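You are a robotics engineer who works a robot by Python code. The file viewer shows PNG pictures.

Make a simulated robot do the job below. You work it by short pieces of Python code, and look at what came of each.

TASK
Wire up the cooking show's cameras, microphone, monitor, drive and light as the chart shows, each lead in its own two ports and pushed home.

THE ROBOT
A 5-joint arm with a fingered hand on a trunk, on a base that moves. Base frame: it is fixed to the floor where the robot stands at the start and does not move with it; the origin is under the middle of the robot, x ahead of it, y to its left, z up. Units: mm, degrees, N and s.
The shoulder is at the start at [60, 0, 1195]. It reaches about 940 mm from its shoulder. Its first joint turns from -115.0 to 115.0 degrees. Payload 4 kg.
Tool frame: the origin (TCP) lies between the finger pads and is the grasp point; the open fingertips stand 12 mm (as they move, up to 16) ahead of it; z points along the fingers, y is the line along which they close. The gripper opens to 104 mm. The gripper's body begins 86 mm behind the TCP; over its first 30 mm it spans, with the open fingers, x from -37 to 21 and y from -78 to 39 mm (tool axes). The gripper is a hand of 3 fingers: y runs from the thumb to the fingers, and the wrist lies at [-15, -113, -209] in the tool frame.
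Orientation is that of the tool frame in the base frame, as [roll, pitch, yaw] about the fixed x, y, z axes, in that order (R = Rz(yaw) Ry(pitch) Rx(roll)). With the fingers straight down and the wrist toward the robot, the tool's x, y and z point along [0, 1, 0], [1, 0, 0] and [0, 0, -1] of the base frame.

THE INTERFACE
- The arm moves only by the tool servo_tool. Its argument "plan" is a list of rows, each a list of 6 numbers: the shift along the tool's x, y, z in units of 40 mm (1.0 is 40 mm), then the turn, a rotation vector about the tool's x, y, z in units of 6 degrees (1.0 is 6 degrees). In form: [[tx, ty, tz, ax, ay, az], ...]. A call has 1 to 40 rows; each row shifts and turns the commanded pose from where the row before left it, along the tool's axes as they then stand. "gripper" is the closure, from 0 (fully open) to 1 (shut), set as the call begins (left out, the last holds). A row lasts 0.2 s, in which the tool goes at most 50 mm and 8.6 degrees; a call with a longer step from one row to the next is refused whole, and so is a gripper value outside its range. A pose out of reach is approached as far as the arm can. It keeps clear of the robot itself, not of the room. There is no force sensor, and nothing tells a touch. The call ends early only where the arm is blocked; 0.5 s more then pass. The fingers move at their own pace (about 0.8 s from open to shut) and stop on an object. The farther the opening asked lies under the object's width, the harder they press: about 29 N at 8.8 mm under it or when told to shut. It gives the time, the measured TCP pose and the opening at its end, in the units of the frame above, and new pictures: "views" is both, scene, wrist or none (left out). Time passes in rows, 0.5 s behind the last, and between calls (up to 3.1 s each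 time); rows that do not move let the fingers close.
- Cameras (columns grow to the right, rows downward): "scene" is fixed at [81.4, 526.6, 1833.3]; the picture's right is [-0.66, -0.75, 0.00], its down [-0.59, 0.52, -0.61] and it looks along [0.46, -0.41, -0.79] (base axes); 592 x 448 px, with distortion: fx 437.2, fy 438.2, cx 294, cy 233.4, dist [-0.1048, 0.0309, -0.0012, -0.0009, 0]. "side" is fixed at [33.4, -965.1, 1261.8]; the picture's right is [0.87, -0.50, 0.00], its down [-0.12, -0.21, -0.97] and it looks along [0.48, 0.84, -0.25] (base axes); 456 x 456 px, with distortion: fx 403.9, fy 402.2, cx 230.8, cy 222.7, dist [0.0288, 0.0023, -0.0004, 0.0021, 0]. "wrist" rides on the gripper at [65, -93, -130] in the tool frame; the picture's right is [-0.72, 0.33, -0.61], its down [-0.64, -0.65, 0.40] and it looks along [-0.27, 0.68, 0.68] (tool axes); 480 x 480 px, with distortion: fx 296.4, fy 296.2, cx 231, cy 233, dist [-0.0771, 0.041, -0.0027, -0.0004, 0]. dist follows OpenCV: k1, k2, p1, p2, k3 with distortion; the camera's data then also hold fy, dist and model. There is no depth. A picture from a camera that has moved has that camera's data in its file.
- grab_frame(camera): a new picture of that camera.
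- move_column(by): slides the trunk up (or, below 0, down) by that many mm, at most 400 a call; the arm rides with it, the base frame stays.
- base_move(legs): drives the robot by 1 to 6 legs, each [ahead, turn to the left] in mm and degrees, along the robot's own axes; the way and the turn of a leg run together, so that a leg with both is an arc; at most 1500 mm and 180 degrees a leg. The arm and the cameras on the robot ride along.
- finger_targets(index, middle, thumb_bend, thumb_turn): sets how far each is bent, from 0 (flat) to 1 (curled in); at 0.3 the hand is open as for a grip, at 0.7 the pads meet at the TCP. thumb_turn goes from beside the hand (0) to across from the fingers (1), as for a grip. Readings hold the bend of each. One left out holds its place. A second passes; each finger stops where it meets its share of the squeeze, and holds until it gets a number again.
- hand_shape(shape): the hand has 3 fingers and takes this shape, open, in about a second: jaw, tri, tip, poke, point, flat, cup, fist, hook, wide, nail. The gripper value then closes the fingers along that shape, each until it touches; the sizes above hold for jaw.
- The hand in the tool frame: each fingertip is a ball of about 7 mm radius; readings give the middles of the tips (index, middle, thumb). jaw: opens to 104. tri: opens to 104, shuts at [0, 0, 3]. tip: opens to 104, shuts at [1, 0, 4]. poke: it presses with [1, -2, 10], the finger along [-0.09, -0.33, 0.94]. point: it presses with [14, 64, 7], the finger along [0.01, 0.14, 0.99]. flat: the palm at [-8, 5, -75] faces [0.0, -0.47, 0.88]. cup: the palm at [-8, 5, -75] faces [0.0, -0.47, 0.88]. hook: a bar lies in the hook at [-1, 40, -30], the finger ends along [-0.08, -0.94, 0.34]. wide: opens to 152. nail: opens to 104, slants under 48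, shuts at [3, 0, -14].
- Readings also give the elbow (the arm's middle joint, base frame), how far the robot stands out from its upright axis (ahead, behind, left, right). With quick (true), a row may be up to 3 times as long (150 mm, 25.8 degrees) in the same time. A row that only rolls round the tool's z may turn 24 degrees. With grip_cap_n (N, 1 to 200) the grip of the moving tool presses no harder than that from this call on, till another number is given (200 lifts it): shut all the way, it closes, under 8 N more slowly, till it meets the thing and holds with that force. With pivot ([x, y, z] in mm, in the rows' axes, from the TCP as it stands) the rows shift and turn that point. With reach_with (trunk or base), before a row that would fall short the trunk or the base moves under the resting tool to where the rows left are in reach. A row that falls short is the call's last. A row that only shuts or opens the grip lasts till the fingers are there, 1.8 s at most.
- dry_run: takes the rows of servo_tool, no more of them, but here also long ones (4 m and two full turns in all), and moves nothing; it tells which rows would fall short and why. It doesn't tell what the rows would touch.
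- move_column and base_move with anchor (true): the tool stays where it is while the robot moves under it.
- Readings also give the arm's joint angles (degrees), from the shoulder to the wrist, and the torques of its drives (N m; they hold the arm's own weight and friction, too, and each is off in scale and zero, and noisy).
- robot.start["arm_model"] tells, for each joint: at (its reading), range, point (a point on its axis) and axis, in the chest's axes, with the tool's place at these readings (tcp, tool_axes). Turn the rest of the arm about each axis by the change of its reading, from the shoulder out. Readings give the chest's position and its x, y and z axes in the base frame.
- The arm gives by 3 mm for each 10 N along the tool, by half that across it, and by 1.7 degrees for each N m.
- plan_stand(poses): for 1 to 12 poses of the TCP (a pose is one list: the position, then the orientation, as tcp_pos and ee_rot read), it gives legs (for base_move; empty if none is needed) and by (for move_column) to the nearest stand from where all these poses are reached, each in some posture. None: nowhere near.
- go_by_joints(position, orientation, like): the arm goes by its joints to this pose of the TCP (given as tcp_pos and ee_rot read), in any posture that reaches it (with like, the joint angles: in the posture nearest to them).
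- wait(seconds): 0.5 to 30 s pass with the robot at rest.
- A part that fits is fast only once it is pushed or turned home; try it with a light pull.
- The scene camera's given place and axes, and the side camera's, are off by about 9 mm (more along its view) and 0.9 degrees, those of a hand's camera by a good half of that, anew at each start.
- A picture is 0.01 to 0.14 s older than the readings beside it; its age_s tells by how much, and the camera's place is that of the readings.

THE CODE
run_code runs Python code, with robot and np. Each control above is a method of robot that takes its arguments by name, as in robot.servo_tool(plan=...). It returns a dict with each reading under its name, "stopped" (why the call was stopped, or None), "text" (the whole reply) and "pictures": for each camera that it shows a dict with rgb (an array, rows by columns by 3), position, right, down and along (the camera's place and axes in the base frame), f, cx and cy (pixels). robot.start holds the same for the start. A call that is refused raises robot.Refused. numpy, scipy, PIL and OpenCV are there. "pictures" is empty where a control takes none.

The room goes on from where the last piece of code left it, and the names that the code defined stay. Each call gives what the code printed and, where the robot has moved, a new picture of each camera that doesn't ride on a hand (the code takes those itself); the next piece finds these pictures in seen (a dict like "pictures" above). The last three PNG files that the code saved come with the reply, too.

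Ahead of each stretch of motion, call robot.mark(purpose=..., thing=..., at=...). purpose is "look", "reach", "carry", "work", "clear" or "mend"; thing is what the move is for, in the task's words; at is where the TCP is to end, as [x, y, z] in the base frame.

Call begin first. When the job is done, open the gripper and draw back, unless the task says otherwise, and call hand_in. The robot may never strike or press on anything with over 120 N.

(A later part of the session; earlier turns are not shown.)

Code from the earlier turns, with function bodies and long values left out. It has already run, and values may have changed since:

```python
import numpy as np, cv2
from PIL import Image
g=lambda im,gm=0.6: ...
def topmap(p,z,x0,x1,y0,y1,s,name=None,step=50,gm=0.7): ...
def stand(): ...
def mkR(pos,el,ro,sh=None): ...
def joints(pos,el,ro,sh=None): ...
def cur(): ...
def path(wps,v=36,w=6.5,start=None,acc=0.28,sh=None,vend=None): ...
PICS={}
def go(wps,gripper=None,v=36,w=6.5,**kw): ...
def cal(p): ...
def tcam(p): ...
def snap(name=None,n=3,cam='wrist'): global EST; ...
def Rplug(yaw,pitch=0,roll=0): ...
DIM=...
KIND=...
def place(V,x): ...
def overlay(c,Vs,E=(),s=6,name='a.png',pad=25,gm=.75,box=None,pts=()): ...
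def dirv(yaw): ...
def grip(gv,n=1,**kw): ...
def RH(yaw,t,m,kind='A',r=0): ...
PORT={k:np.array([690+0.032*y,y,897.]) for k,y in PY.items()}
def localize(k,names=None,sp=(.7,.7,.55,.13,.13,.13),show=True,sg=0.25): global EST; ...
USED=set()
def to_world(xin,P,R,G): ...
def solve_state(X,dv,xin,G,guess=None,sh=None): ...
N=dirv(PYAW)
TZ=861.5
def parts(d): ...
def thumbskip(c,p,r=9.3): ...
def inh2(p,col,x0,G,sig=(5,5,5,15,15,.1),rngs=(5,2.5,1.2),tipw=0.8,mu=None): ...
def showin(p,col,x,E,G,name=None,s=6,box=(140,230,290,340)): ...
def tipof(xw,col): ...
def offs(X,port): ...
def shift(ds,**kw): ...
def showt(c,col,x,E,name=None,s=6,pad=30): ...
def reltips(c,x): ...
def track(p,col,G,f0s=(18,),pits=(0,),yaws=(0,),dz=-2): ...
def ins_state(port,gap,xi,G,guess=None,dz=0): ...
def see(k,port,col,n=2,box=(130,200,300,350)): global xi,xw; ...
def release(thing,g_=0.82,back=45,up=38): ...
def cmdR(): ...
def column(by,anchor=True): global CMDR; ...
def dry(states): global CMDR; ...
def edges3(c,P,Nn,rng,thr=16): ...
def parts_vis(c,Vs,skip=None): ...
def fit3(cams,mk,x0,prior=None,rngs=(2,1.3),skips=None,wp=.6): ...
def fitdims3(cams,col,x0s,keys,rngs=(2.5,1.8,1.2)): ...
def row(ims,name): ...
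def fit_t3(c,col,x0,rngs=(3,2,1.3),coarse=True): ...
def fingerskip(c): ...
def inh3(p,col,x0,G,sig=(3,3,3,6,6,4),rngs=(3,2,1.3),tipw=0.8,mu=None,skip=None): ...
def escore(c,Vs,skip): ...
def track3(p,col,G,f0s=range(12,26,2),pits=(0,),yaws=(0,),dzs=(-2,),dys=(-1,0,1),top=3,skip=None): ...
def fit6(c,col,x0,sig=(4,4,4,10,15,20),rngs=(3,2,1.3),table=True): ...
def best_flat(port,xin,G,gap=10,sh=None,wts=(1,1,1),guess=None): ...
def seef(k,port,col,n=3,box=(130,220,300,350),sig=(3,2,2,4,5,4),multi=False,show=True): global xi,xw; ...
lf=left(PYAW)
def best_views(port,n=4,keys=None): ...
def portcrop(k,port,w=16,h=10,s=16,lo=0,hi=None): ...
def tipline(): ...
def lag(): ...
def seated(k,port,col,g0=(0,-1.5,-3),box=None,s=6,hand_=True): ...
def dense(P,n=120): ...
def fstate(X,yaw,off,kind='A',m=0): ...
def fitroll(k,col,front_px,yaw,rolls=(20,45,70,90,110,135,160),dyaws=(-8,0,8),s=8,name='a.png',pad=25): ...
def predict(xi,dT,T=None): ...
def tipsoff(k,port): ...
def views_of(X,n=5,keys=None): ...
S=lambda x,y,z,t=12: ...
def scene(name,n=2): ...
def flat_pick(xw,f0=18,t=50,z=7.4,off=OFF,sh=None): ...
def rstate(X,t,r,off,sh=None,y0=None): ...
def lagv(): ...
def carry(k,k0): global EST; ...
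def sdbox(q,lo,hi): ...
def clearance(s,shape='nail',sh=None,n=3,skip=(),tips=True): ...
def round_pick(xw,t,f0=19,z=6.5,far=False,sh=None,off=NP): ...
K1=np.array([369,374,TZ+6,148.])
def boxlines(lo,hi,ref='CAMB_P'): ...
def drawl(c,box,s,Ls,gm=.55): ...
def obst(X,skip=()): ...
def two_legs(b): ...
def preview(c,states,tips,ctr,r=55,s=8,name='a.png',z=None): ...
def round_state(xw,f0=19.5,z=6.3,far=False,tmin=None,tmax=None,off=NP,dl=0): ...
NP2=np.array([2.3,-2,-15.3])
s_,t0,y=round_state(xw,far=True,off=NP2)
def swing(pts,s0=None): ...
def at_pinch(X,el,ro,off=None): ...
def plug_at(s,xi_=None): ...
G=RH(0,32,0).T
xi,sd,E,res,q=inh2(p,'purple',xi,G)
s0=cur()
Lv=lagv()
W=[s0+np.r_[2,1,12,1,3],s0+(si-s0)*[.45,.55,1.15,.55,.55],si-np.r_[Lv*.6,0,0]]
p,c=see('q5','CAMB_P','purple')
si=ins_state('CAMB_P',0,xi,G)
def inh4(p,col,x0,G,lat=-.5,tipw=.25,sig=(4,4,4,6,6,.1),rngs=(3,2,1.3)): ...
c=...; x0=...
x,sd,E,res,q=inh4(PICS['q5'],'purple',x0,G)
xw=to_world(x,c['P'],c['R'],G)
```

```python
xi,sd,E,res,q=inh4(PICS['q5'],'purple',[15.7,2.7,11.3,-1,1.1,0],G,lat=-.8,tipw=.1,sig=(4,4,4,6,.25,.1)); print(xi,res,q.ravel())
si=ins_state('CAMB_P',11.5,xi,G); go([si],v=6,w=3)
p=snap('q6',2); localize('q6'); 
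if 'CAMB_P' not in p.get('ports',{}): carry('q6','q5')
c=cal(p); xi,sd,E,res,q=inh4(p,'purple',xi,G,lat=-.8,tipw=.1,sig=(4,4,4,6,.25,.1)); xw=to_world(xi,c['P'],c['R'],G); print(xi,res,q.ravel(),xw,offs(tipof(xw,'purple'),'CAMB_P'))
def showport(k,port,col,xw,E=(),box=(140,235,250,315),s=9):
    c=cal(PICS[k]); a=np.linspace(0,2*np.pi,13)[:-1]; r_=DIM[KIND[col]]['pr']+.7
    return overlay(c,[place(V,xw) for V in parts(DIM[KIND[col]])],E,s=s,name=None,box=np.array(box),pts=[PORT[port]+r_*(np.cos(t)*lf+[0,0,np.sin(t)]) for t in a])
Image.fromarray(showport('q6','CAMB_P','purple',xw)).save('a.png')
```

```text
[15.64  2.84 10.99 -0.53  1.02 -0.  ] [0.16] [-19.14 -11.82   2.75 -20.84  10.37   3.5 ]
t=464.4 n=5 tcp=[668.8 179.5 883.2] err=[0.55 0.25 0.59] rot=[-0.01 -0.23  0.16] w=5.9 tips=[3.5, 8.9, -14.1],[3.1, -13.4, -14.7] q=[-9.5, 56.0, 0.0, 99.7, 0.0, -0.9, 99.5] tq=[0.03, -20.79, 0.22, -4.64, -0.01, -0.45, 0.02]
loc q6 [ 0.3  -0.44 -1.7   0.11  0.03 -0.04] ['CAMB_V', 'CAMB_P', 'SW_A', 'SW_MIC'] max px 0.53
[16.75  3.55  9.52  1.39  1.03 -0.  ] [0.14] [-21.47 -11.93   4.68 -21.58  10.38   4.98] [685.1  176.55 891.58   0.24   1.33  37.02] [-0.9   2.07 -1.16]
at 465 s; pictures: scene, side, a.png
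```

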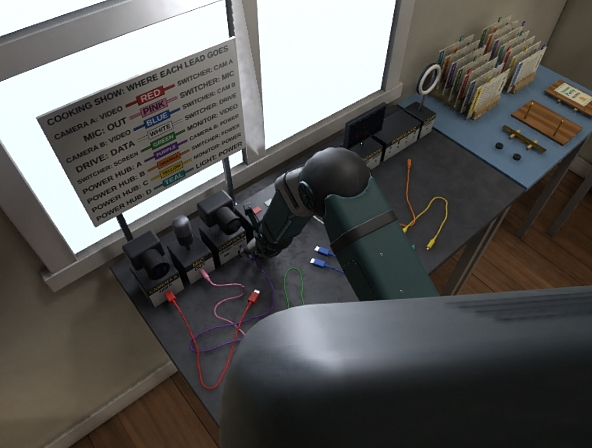

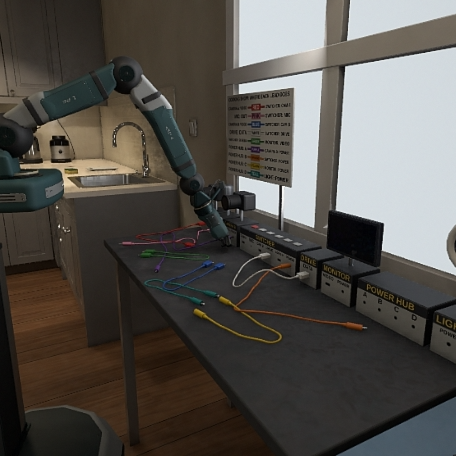

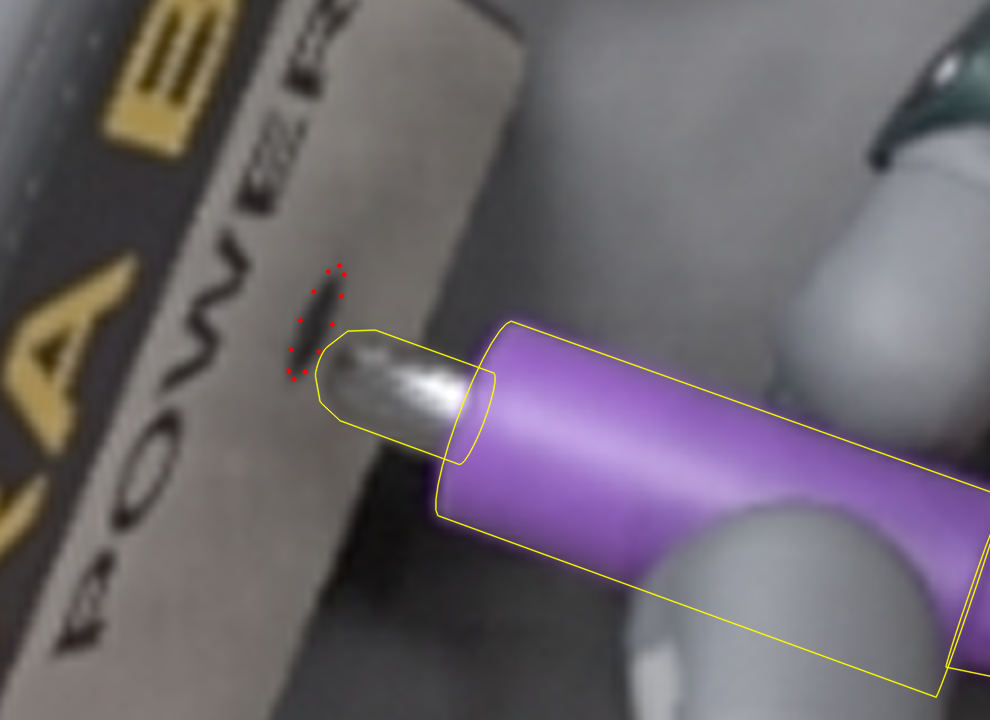

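```python
robot.mark(purpose='work',thing='purple lead into CAMERA B: POWER',at=[float(v) for v in cur()[:3]+N*10])
d=-lf*2.5+[0,0,1.7]
shift([d*1.0-N*.5,d+N*1.5,d+N*4,d+N*6.5],check=False)
p=snap('q7',1); localize('q7',names=['CAMB_V','SW_A','SW_MIC']); c=cal(p); print(lag(),tipsoff('q7','CAMB_P'))
Image.fromarray(seated('q7','CAMB_P','purple',g0=(-4,-5.5,-7,-9.5),s=9)).save('a.png')
```

```text
t=466.1 n=4 tcp=[673.3 177.5 885.5] err=[-1.44  0.64  1.87] rot=[-0.13 -0.11 -0.03] w=5.9 tips=[3.7, 8.3, -13.9],[3.1, -13.4, -14.7] q=[-9.3, 56.0, 0.0, 98.6, 0.0, 0.2, 99.3] tq=[-0.69, -21.15, 0.22, -5.21, 0.0, -0.64, 0.08]
loc q7 [-0.27 -0.74 -0.9  -0.02  0.02  0.03] ['CAMB_V', 'SW_A', 'SW_MIC'] max px 0.17
[1.01 0.06 0.44] [[-26.0, -13.2, -2.1], [-27.2, 4.0, 11.2]]
q7 CAMB_P gap,lat,z,yaw,pitch,roll [-7.21 -0.02 -0.02  3.2   0.64 -0.  ] sd 0.09 [0.12] 124
at 466 s; pictures: scene, side, a.png
```

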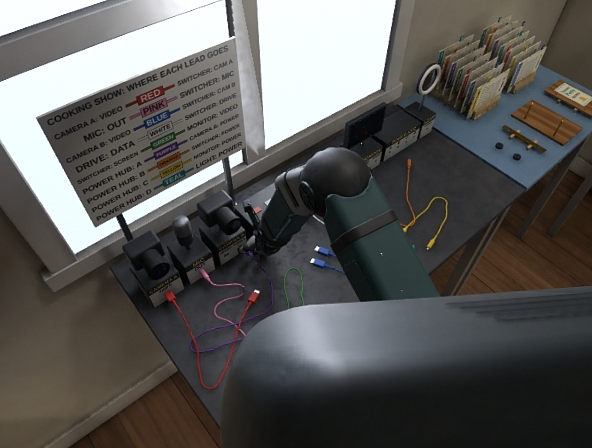

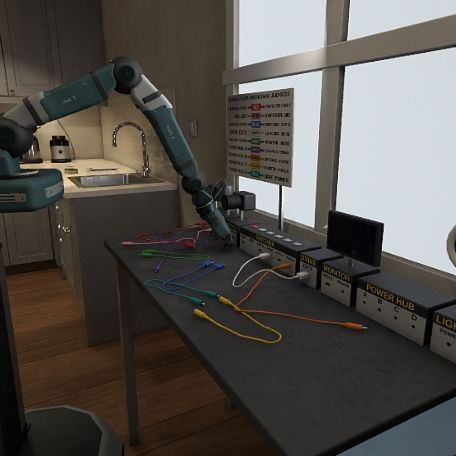

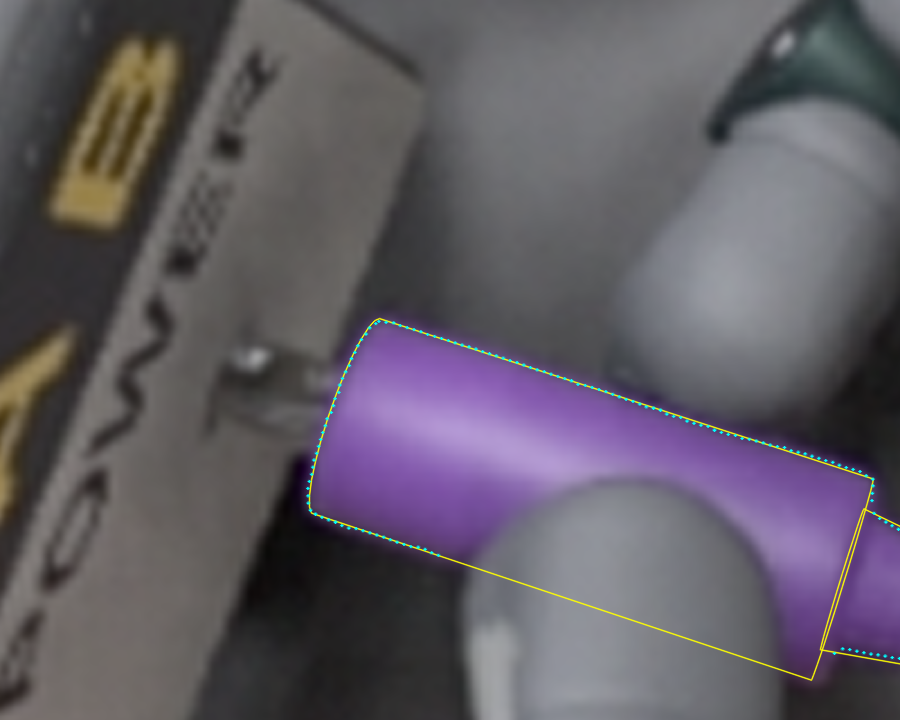

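```python
d=lf*1.2+[0,0,-1.2]
shift([N*3.5+d*.6,N*8+d,N*12+d,N*14.5+d],check=False,gripper=1.0,grip_cap_n=11)
p=snap('q8',1); localize('q8',names=['CAMB_V','SW_A','SW_MIC']); c=cal(p); print(lag(),tipsoff('q8','CAMB_P'))
Image.fromarray(seated('q8','CAMB_P','purple',g0=(0,-2,-4,-6),s=9)).save('a.png')
```

```text
t=467.3 n=4 tcp=[686.1 178.5 883.6] err=[-1.88  0.82  0.02] rot=[ 0.15  0.11 -0.1 ] w=5.3 tips=[3.6, 9.8, -13.1],[3.0, -12.2, -15.6] q=[-9.7, 57.6, 0.0, 95.4, 0.0, 1.9, 99.6] tq=[-0.86, -22.75, 0.29, -8.02, -0.01, -1.65, 0.22]
loc q8 [-0.74  0.08 -0.08  0.   -0.   -0.03] ['SW_A'] max px 0.04
[ 3.15 -0.64  0.61] [[-13.4, -11.6, -5.4], [-15.5, 4.8, 9.3]]
q8 CAMB_P gap,lat,z,yaw,pitch,roll [-5.94  0.38 -0.14  4.56  0.96 -0.  ] sd 0.1 [0.16] 87
at 467 s; pictures: scene, side, a.png
```

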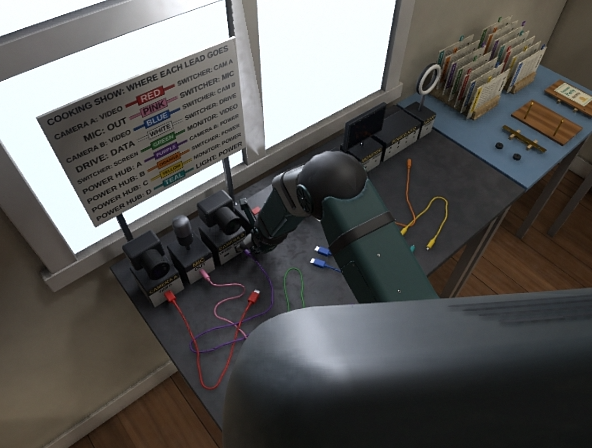

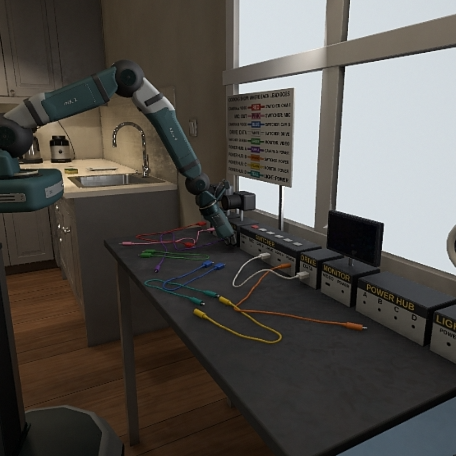

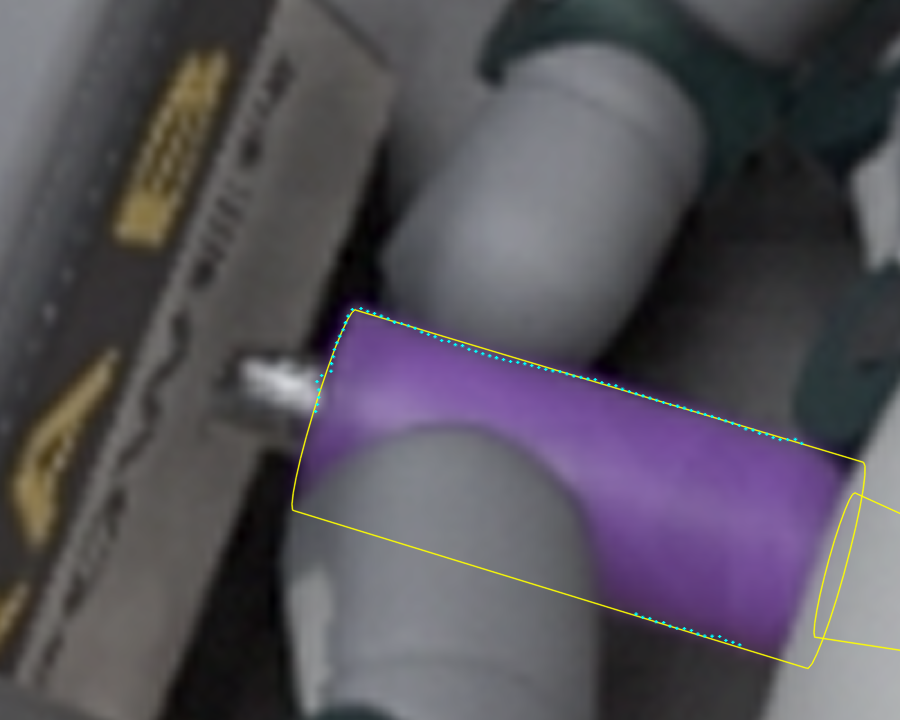

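```python
robot.mark(purpose='mend',thing='purple lead: grip the plug anew at CAMERA B: POWER',at=[float(v) for v in cur()[:3]-N*11])
shift([-N*2.2+lf*.5],check=False)
grip(0.84,grip_cap_n=200)
p=snap('q9',1); localize('q9',names=['CAMB_V','SW_A','SW_MIC']); c=cal(p); print(lag(),tipsoff('q9','CAMB_P'))
Image.fromarray(seated('q9','CAMB_P','purple',g0=(-4,-6,-8),s=9)).save('a.png')
```

```text
t=467.9 n=1 tcp=[686.2 178.3 884.1] err=[ 2.74 -1.13  1.02] rot=[-0.02 -0.15 -0.13] w=5.3 tips=[3.6, 9.8, -13.1],[3.0, -12.2, -15.6] q=[-9.6, 57.5, 0.0, 95.5, 0.0, 1.8, 99.6] tq=[0.15, -23.17, 0.08, -7.08, -0.03, -1.35, 0.12]
t=469.2 tcp=[686.2, 178.7, 884.6] w=17.6 tips=[[3.1, 16.0, -14.2], [-9.1, -4.1, -48.9], [1.8, -16.2, -14.7]] bend=[0.73, 0.94, 0.5, 1.0] tq=[-0.34, -21.04, 0.13, -4.74, -0.01, -0.47, 0.04]
loc q9 [-0.13 -0.52  0.1  -0.   -0.   -0.01] ['SW_A'] max px 0.03
[ 0.59  0.08 -0.45] [[-13.7, -18.0, -7.4], [-15.5, 7.9, 11.7]]
q9 CAMB_P gap,lat,z,yaw,pitch,roll [-5.78 -0.35 -0.09  4.48  0.68 -0.  ] sd 0.1 [0.1] 94
at 469 s; pictures: scene, side, a.png
```

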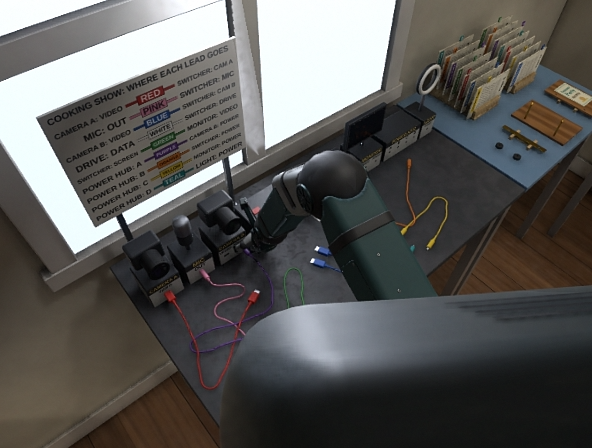

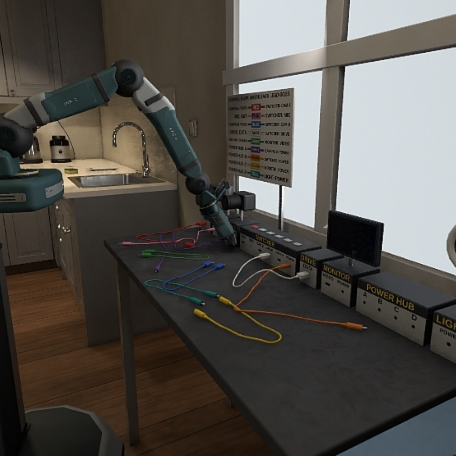

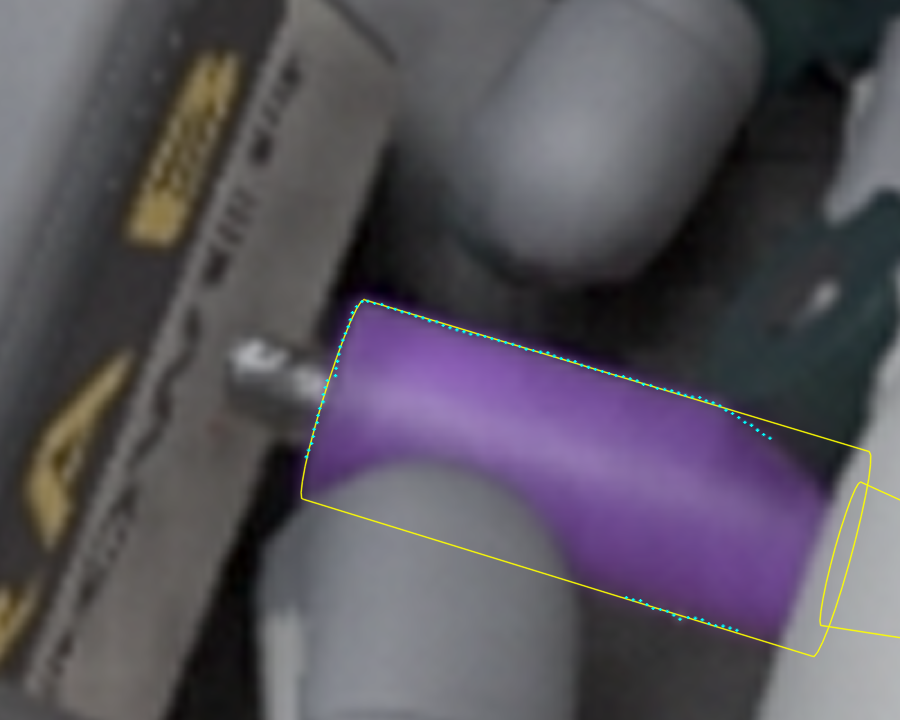

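```python
shift([-N*4+lf*1.6+[0,0,-1],-N*9+lf*3.8+[0,0,-2.2],-N*12.5+lf*5+[0,0,-2.9]],check=False)
p=snap('q10',1); localize('q10',names=['CAMB_V','SW_A','SW_MIC']); print(tipsoff('q10','CAMB_P'))
Image.fromarray(seated('q10','CAMB_P','purple',g0=(-4,-6,-8),s=9)).save('a.png')
```

```text
t=470.3 n=3 tcp=[674.  183.9 881.7] err=[0.08 0.72 0.39] rot=[0.19 0.04 0.09] w=17.6 tips=[3.1, 16.0, -14.2],[1.8, -16.2, -14.7] q=[-9.9, 56.8, 0.0, 98.1, 0.0, -0.2, 99.6] tq=[-0.11, -19.99, 0.31, -4.82, 0.02, -0.46, 0.08]
loc q10 [-0.16 -0.64 -1.78 -0.01  0.02 -0.04] ['CAMB_V', 'SW_A', 'SW_MIC'] max px 0.34
[[-25.1, -12.9, -11.6], [-27.1, 12.9, 7.6]]
q10 CAMB_P gap,lat,z,yaw,pitch,roll [-5.74  0.04 -0.79  2.81  2.93 -0.  ] sd 0.07 [0.2] 143
at 470 s; pictures: scene, side, a.png
```

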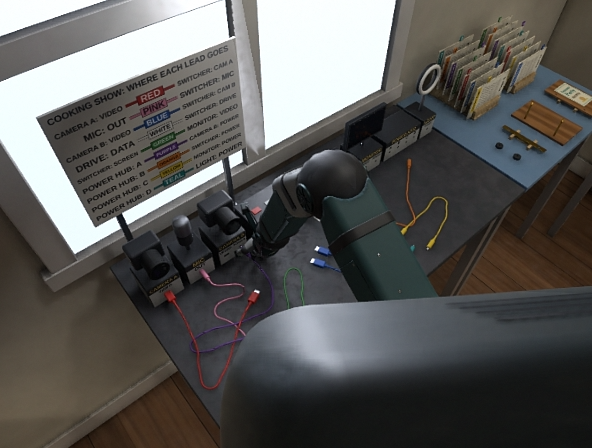

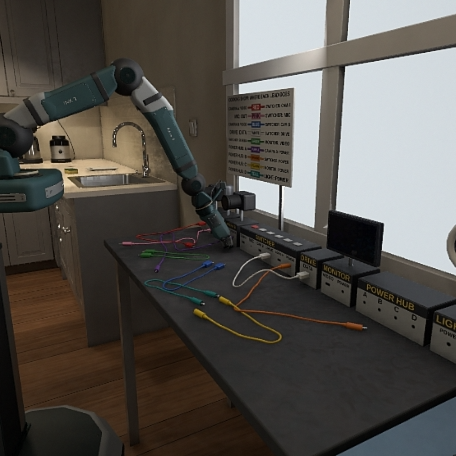

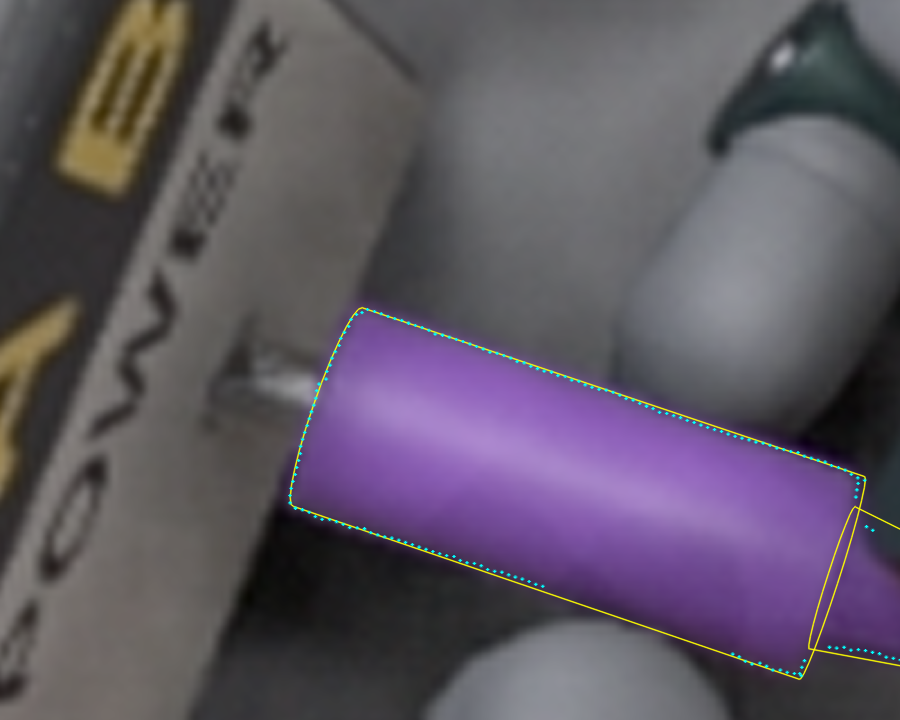

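```python
robot.mark(purpose='work',thing='purple lead into CAMERA B: POWER',at=[float(v) for v in cur()[:3]+N*6])
grip(1.0,grip_cap_n=26)
u_=np.array([0,0,1.2])
shift([N*2.5+u_*.7,N*6+u_,N*10+u_,N*13+u_],check=False)
p=snap('q11',1); localize('q11',names=['CAMB_V','SW_A','SW_MIC']); print(lag(),tipsoff('q11','CAMB_P'))
Image.fromarray(seated('q11','CAMB_P','purple',g0=(0,-2,-4,-6),s=9)).save('a.png')
```

```text
t=471.6 tcp=[674.2, 183.6, 881.5] w=7.0 tips=[[2.5, 10.0, -13.8], [-9.9, -3.1, -52.9], [2.0, -10.3, -15.9]] bend=[0.75, 0.96, 0.5, 1.0] tq=[-0.76, -21.23, 0.1, -4.78, -0.03, -0.68, -0.02]
t=472.9 n=4 tcp=[682.1 183.5 881.1] err=[-5.1   0.23 -1.6 ] rot=[ 0.15  0.26 -0.14] w=6.8 tips=[2.5, 10.0, -13.8],[0.5, -10.3, -17.2] q=[-10.1, 57.7, 0.0, 95.9, 0.0, 1.5, 99.9] tq=[-1.69, -25.31, 0.32, -10.6, -0.02, -2.79, 0.15]
loc q11 [ 0.05  0.32 -0.46  0.07  0.   -0.  ] ['SW_A', 'SW_MIC'] max px 0.14
[ 5.3  -0.89  1.48] [[-17.9, -7.2, -7.9], [-21.7, 7.8, 5.8]]
q11 CAMB_P gap,lat,z,yaw,pitch,roll [-0.5   1.13 -0.19 -0.22  0.82 -0.  ] sd 0.08 [0.16] 132
at 473 s; pictures: scene, side, a.png
```

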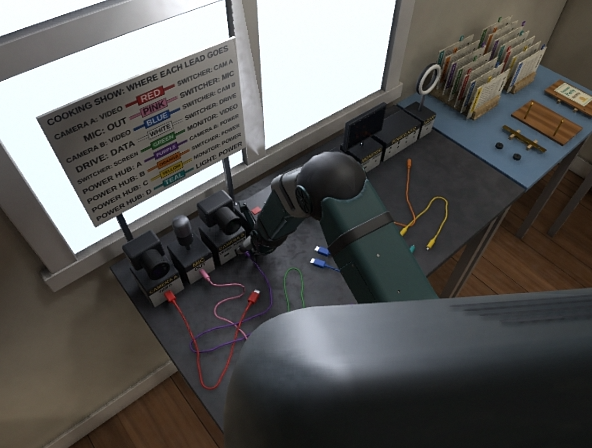

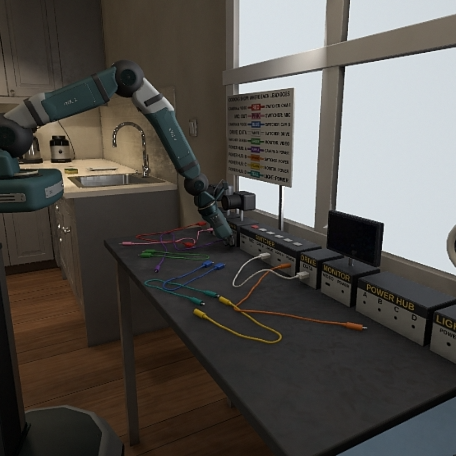

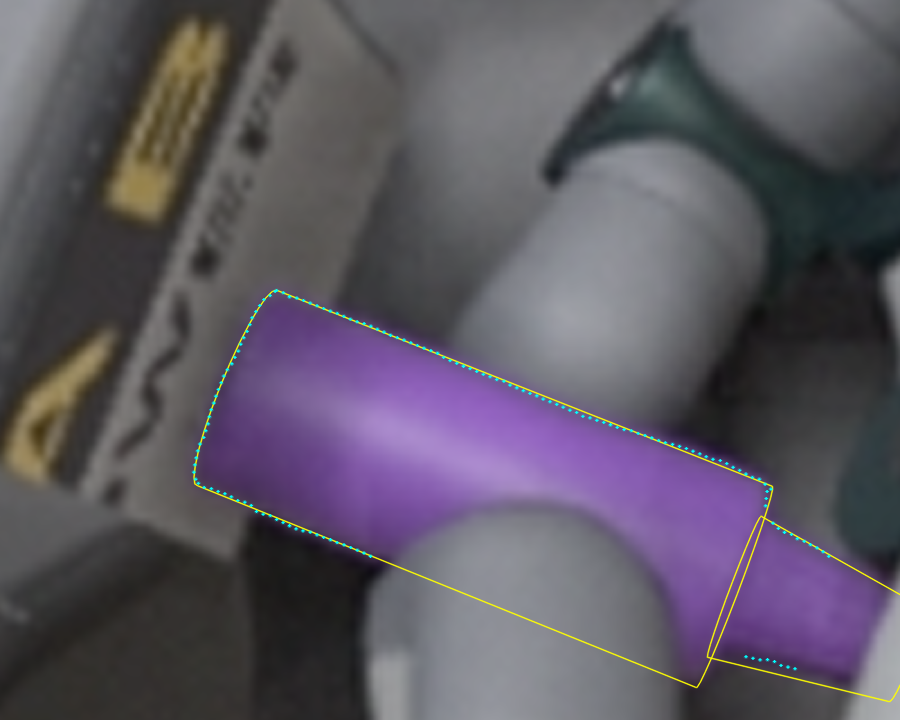

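```python
shift([N*2.5],check=False)
p=snap('q12',1); localize('q12',names=['CAMB_V','SW_A','SW_MIC'],show=False); print(lag(),tipsoff('q12','CAMB_P')); i1=seated('q12','CAMB_P','purple',g0=(0,-2),s=7)
robot.mark(purpose='work',thing='purple lead at CAMERA B: light pull check',at=[float(v) for v in cur()[:3]-N*3])
shift([-N*5,-N*9,-N*11.5],check=False)
p=snap('q13',1); localize('q13',names=['CAMB_V','SW_A','SW_MIC'],show=False); print(lag(),tipsoff('q13','CAMB_P')); i2=seated('q13','CAMB_P','purple',g0=(0,-2,-4),s=7)
row([i1,i2],'a.png')
```

```text
t=473.6 n=1 tcp=[682.5 183.4 880.9] err=[-2.48 -0.14  0.24] rot=[ 0.13  0.26 -0.22] w=6.9 tips=[2.5, 10.0, -13.8],[0.6, -10.6, -17.1] q=[-10.1, 57.9, 0.0, 95.4, 0.0, 2.2, 100.1] tq=[-1.25, -27.64, 0.18, -12.93, -0.02, -4.09, 0.37]
[ 7.   -0.19  1.94] [[-17.5, -7.6, -8.2], [-21.0, 7.6, 5.8]]
q12 CAMB_P gap,lat,z,yaw,pitch,roll [-0.45  0.92 -0.17  0.13  0.78 -0.  ] sd 0.09 [0.21] 129
t=474.6 n=3 tcp=[679.2 183.3 881.1] err=[ 7.74 -0.19  0.69] rot=[-0.   -0.1   0.21] w=5.9 tips=[4.2, 9.6, -14.0],[2.8, -10.9, -16.2] q=[-10.0, 57.2, 0.0, 96.7, 0.0, 1.4, 100.0] tq=[0.47, -20.89, 0.36, -3.16, -0.02, 0.12, 0.0]
[-1.9  -0.25  1.14] [[-18.8, -7.4, -6.5], [-21.3, 8.2, 6.8]]
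q13 CAMB_P gap,lat,z,yaw,pitch,roll [-0.24  1.15 -0.04 -1.39  0.08 -0.  ] sd 0.08 [0.15] 132
at 475 s; pictures: scene, side, a.png
```

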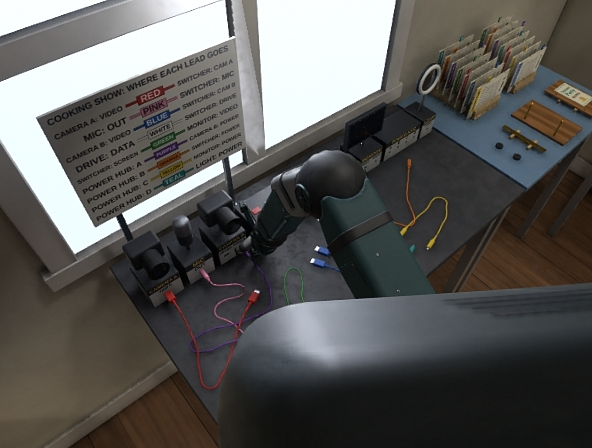

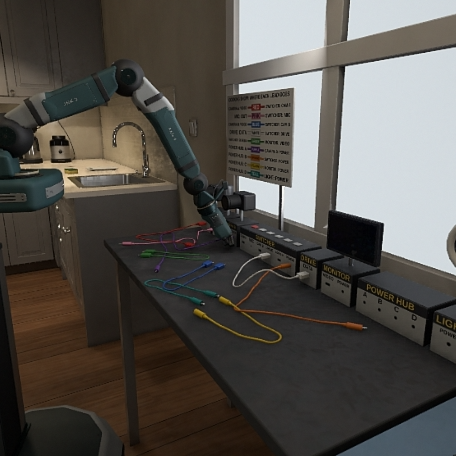

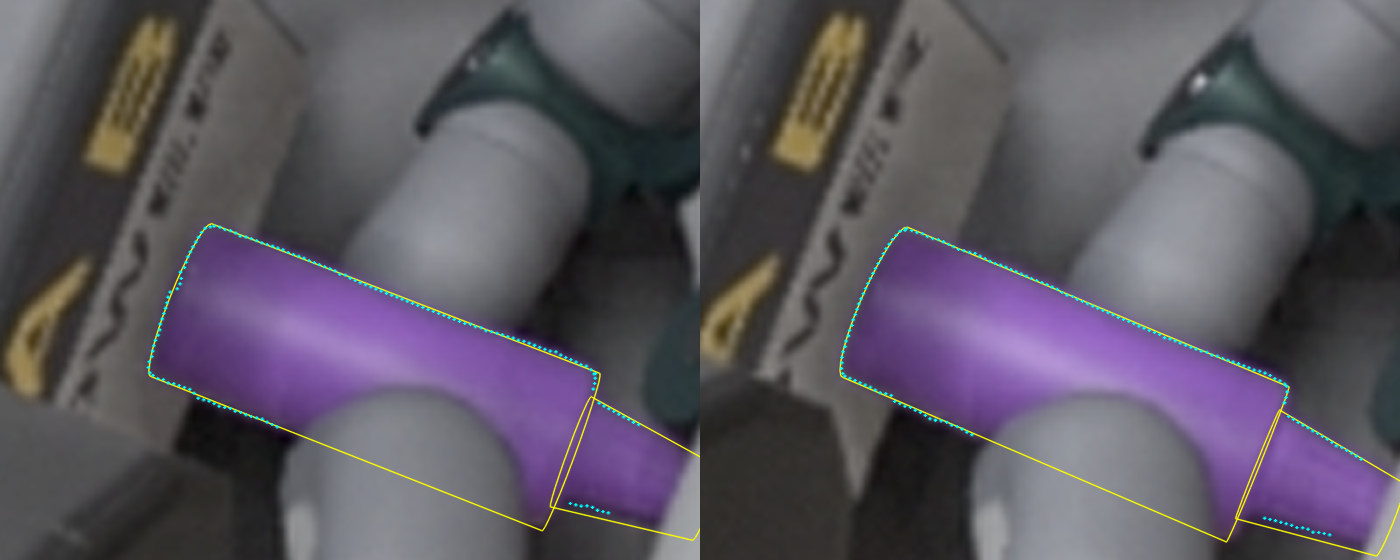

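```python
USED.add('CAMB_P')
cs=scene('d15',2); topmap(cs,TZ+5,330,700,0,490,3,'a.png')
for zs in (1350,1467):
    sh=stand().copy(); sh[2]=zs
    for t in (-34,-22,-12):
        s_,y=round_pick(K1,t,sh=sh,off=NP2); print(zs,t,round(y),s_.round(0),joints(s_[:3],s_[3],s_[4],sh).round(0))
    G_=RH(0,26,0).T; xi_=np.r_[NP2@G_+[19,0,-1],0,0,0]; si=solve_state(PORT['SW_MIC'],N,xi_,G_,guess=np.r_[PORT['SW_MIC']-N*20,75,95],sh=sh); print('ins',joints(si[:3],si[3],si[4],sh).round(0),clearance(si,sh=sh,tips=False))
for k in ('k1','k2','k3','m2','m3'): print(k,PICS[k]['st']['joint angles'],PICS[k]['st']['chest position'],PICS[k]['st']['tcp_pos'])
```

```text
1350 -34 147 [395. 360. 857.  41. -48.] [-40.  82. 130. -80. -48. 364.]
1350 -22 136 [392. 360. 855.  48. -34.] [-39.  78. 130. -70. -34. 362.]
1350 -12 123 [390. 360. 854.  51. -19.] [-38.  76. 130. -64. -19. 363.]
ins [  1.  77.  75.   6.  86. 595.] [(11, 'midPIP', 'table'), (12, 'thIP', 'boxes'), (16, 'idxPIP', 'boxes')]
1467 -34 147 [395. 360. 857.  41. -48.] [-40. 101. 108. -77. -48. 468.]
1467 -22 136 [392. 360. 855.  48. -34.] [-39.  97. 109. -69. -34. 462.]
1467 -12 123 [390. 360. 854.  51. -19.] [-38.  95. 110. -63. -19. 461.]
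ins [  1.  98.  53.   7.  86. 654.] [(11, 'midPIP', 'table'), (12, 'thIP', 'boxes'), (16, 'idxPIP', 'boxes')]
k1 [-78.3, 55.2, 0.0, 138.8, 0.0, -61.8, -47.2] [13.5, 216.4, 1323.6] [413.4, 338.7, 949.4]
k2 [-77.6, 94.9, 0.0, 109.5, 0.0, -70.7, -43.8] [11.8, 216.3, 1467.3] [384.9, 321.5, 873.5]
k3 [-74.8, 94.2, 0.0, 105.5, 0.0, -65.0, -41.4] [11.8, 216.2, 1467.3] [414.3, 317.1, 866.6]
m2 [-28.8, 92.0, 0.0, 104.7, 0.0, -66.5, -50.4] [22.5, 390.0, 1467.5] [503.5, 438.1, 889.2]
m3 [-28.9, 95.1, 0.0, 101.7, 0.0, -66.7, -50.3] [22.3, 389.9, 1467.5] [499.1, 438.7, 870.9]
at 475 s; pictures: a.png
```

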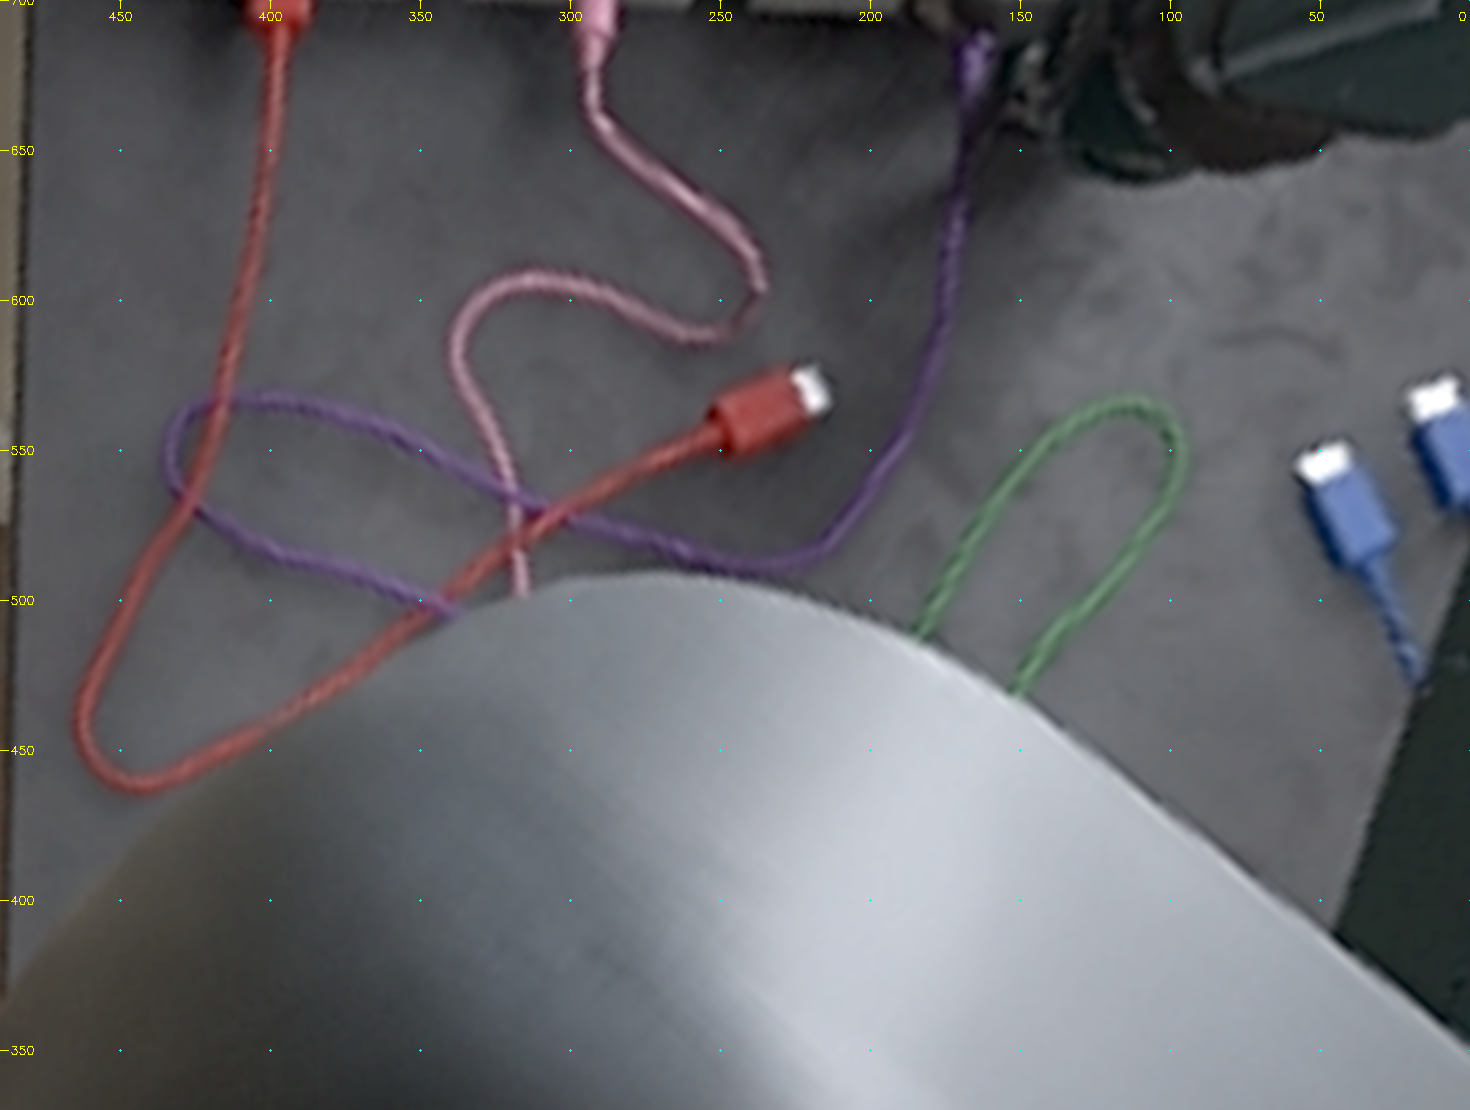

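```python
w=release('purple lead (CAMERA B end)',g_=0.8,back=50,up=40)
W=w+[np.r_[540,240,930,58,45]]
print([clearance(q_,n=1,tips=False) for q_ in path(W,w=8)])
go(W,w=8.2)
robot.mark(purpose='reach',thing='pink lead, loose plug',at=[392.,360.,855.])
column(1467-stand()[2],anchor=False)
s_,y=round_pick(K1,-24,off=NP2); zt=mkR(s_[:3],s_[3],s_[4])[:,2]
go([np.r_[440,330,1000,50,-15],s_+np.r_[-zt*32,0,0]],gripper=0.76,w=8.2,v=42)
p=snap('r1',2); localize('r1'); c=cal(p); Image.fromarray(g(p['rgb'].astype(float),.8)).resize((900,900),Image.LANCZOS).save('b.png')
xw,E,res,sd=fit_t3(c,'pink',K1[[0,1,3]]); print(xw,res,reltips(c,xw)); showt(c,'pink',xw,E,'a.png',s=5,pad=50)
```

```text
[[(12, 'midPIP', 'table')], [(19, 'midPIP', 'table')], [(27, 'midPIP', 'table')], [(35, 'midPIP', 'table')], [(46, 'midPIP', 'table')], [(52, 'midPIP', 'table')], [(57, 'midPIP', 'table')], [(61, 'midPIP', 'table')], [(64, 'midPIP', 'table')], [(68, 'midPIP', 'table')], [(70, 'midPIP', 'table')], [(72, 'midPIP', 'table')], [(73, 'midPIP', 'table')], [(74, 'midPIP', 'table')]]
t=479.1 n=14 tcp=[540.5 241.3 931.3] err=[0.5 1.3 1.3] rot=[ 0.02  0.04 -0.03] w=21.0 tips=[1.8, 17.3, -14.6],[3.0, -19.0, -14.8] q=[-13.7, 39.1, 0.0, 128.4, 0.0, -19.5, 45.2] tq=[-0.45, -15.57, 0.04, -3.37, 0.02, -0.69, 0.03]
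column 482.6 [  70.65  255.17 1466.51  -19.81] tcp [541.3, 241.8, 1163.3]
t=486.4 n=17 tcp=[382.5 367.2 883.2] err=[-0.48 -1.36 -0.99] rot=[-0.12 -0.29  0.01] w=24.8 tips=[1.8, 19.4, -14.1],[2.1, -19.8, -14.8] q=[-41.1, 93.6, 0.0, 115.4, 0.0, -72.3, -36.9] tq=[-0.24, -15.65, 0.22, 2.31, 0.0, -0.61, 0.16]
loc r1 [ 0.06  0.18 -0.   -0.    0.    0.04] ['CAMB_V'] max px 0.03
[371.29 371.24 867.5  150.68   0.     0.  ] [0.28] [[ -8.41 -22.26  28.1 ]
 [ -0.54  16.15  28.64]]
at 486 s; pictures: scene, side, b.png, a.png
```

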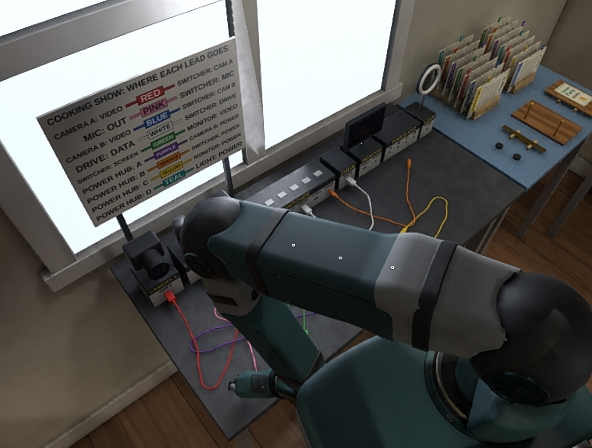

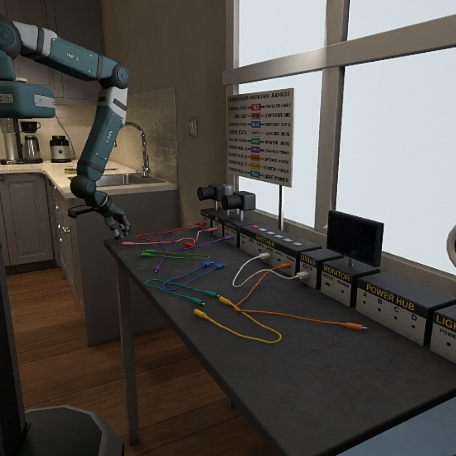

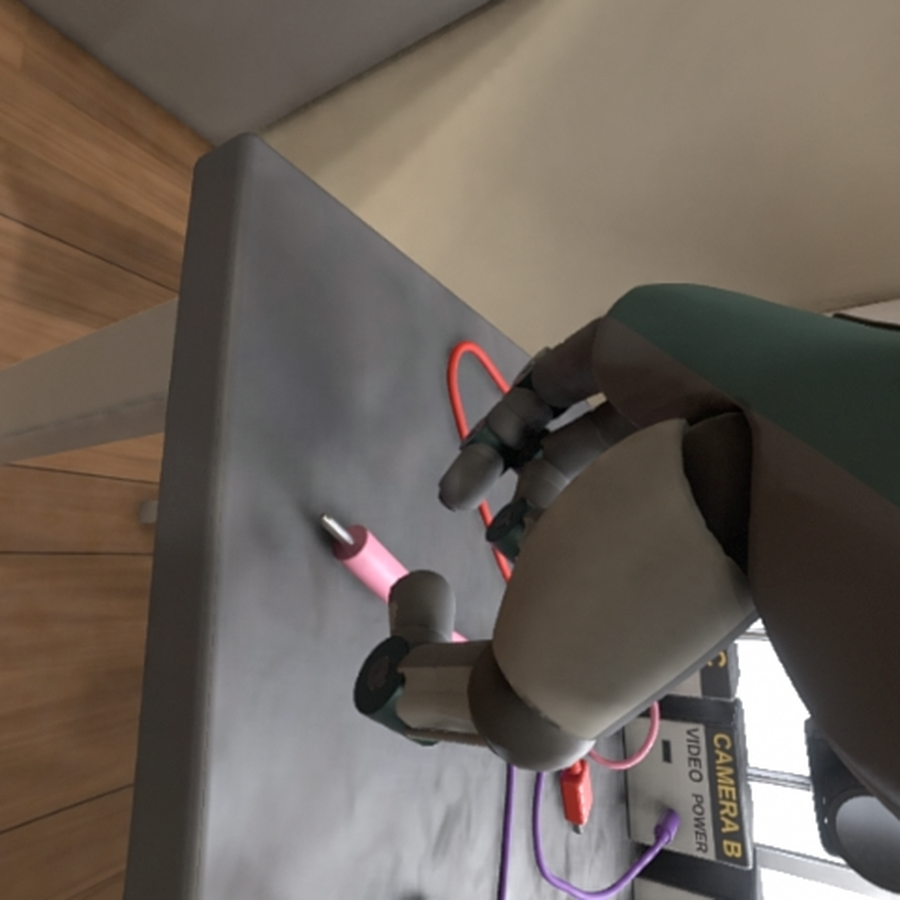

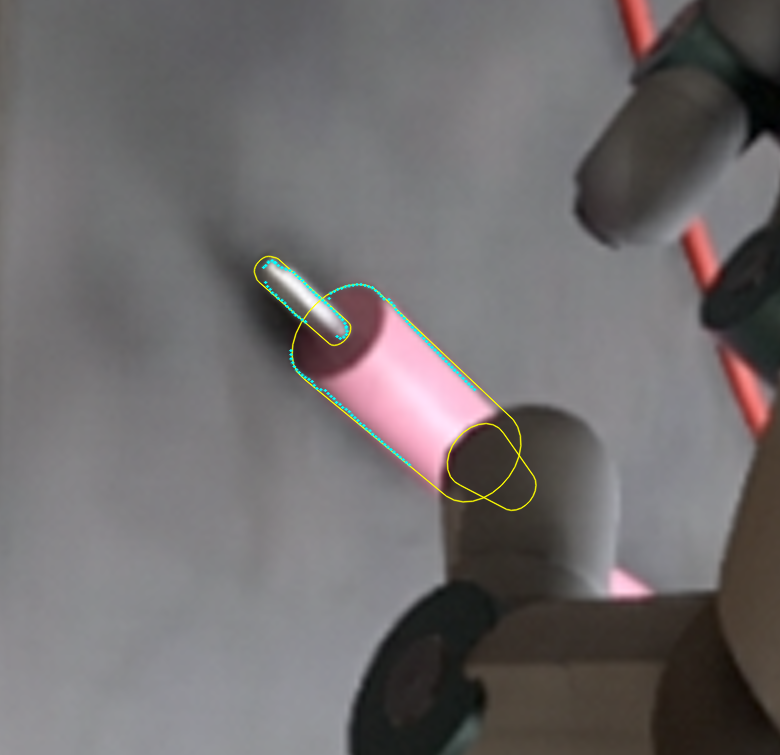

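```python
t0=-28; X=xw[:3]-dirv(xw[3])*19.5; X[2]=TZ+5.6; s_,y=rstate(X,t0,-2,NP2); print(s_,y,joints(s_[:3],s_[3],s_[4]))
go([s_+np.r_[0,0,12,0,0],s_],gripper=0.79,v=12)
robot.mark(purpose='carry',thing='pink lead to SWITCHER: MIC',at=[float(v) for v in PORT['SW_MIC']-N*20])
grip(1.0,n=1,grip_cap_n=6)
G=RH(0,t0,0).T
p=snap('r2',1); xi,xw,E,q=track(p,'pink',G,f0s=(18,21),yaws=(0,7),dz=-1); showin(p,'pink',xi,E,G,'a.png',box=(130,200,310,350),s=5)
```

```text
[396.93 357.67 854.75  43.14 -40.02] 140.2338191115805 [-39.12  99.6  108.39 -74.85 -40.02 466.65]
t=488.2 n=7 tcp=[397.8 358.7 856.5] err=[0.87 1.03 1.75] rot=[ 0.01  0.1  -0.2 ] w=21.3 tips=[1.4, 17.4, -13.9],[1.8, -19.4, -14.9] q=[-39.1, 99.3, 0.0, 108.5, 0.0, -74.5, -39.9] tq=[-1.33, -12.87, 0.23, 1.35, -0.02, 0.14, 0.24]
t=488.9 tcp=[398.9, 359.8, 857.0] w=13.0 tips=[[2.2, 12.0, -14.0], [-9.1, -3.9, -46.4], [2.4, -14.1, -15.2]] bend=[0.74, 0.93, 0.5, 1.0] tq=[-0.02, -12.28, 0.24, 2.38, 0.0, 0.44, 0.14]
in hand [27.8   3.27  8.71  9.49 -0.77  0.  ] [0.13] 144 tips [-21.57 -11.89   2.33 -16.55  13.73   3.36] 
world [375.45 374.27 865.88 149.63  -1.06  -1.99]
at 489 s; pictures: scene, side, a.png
```

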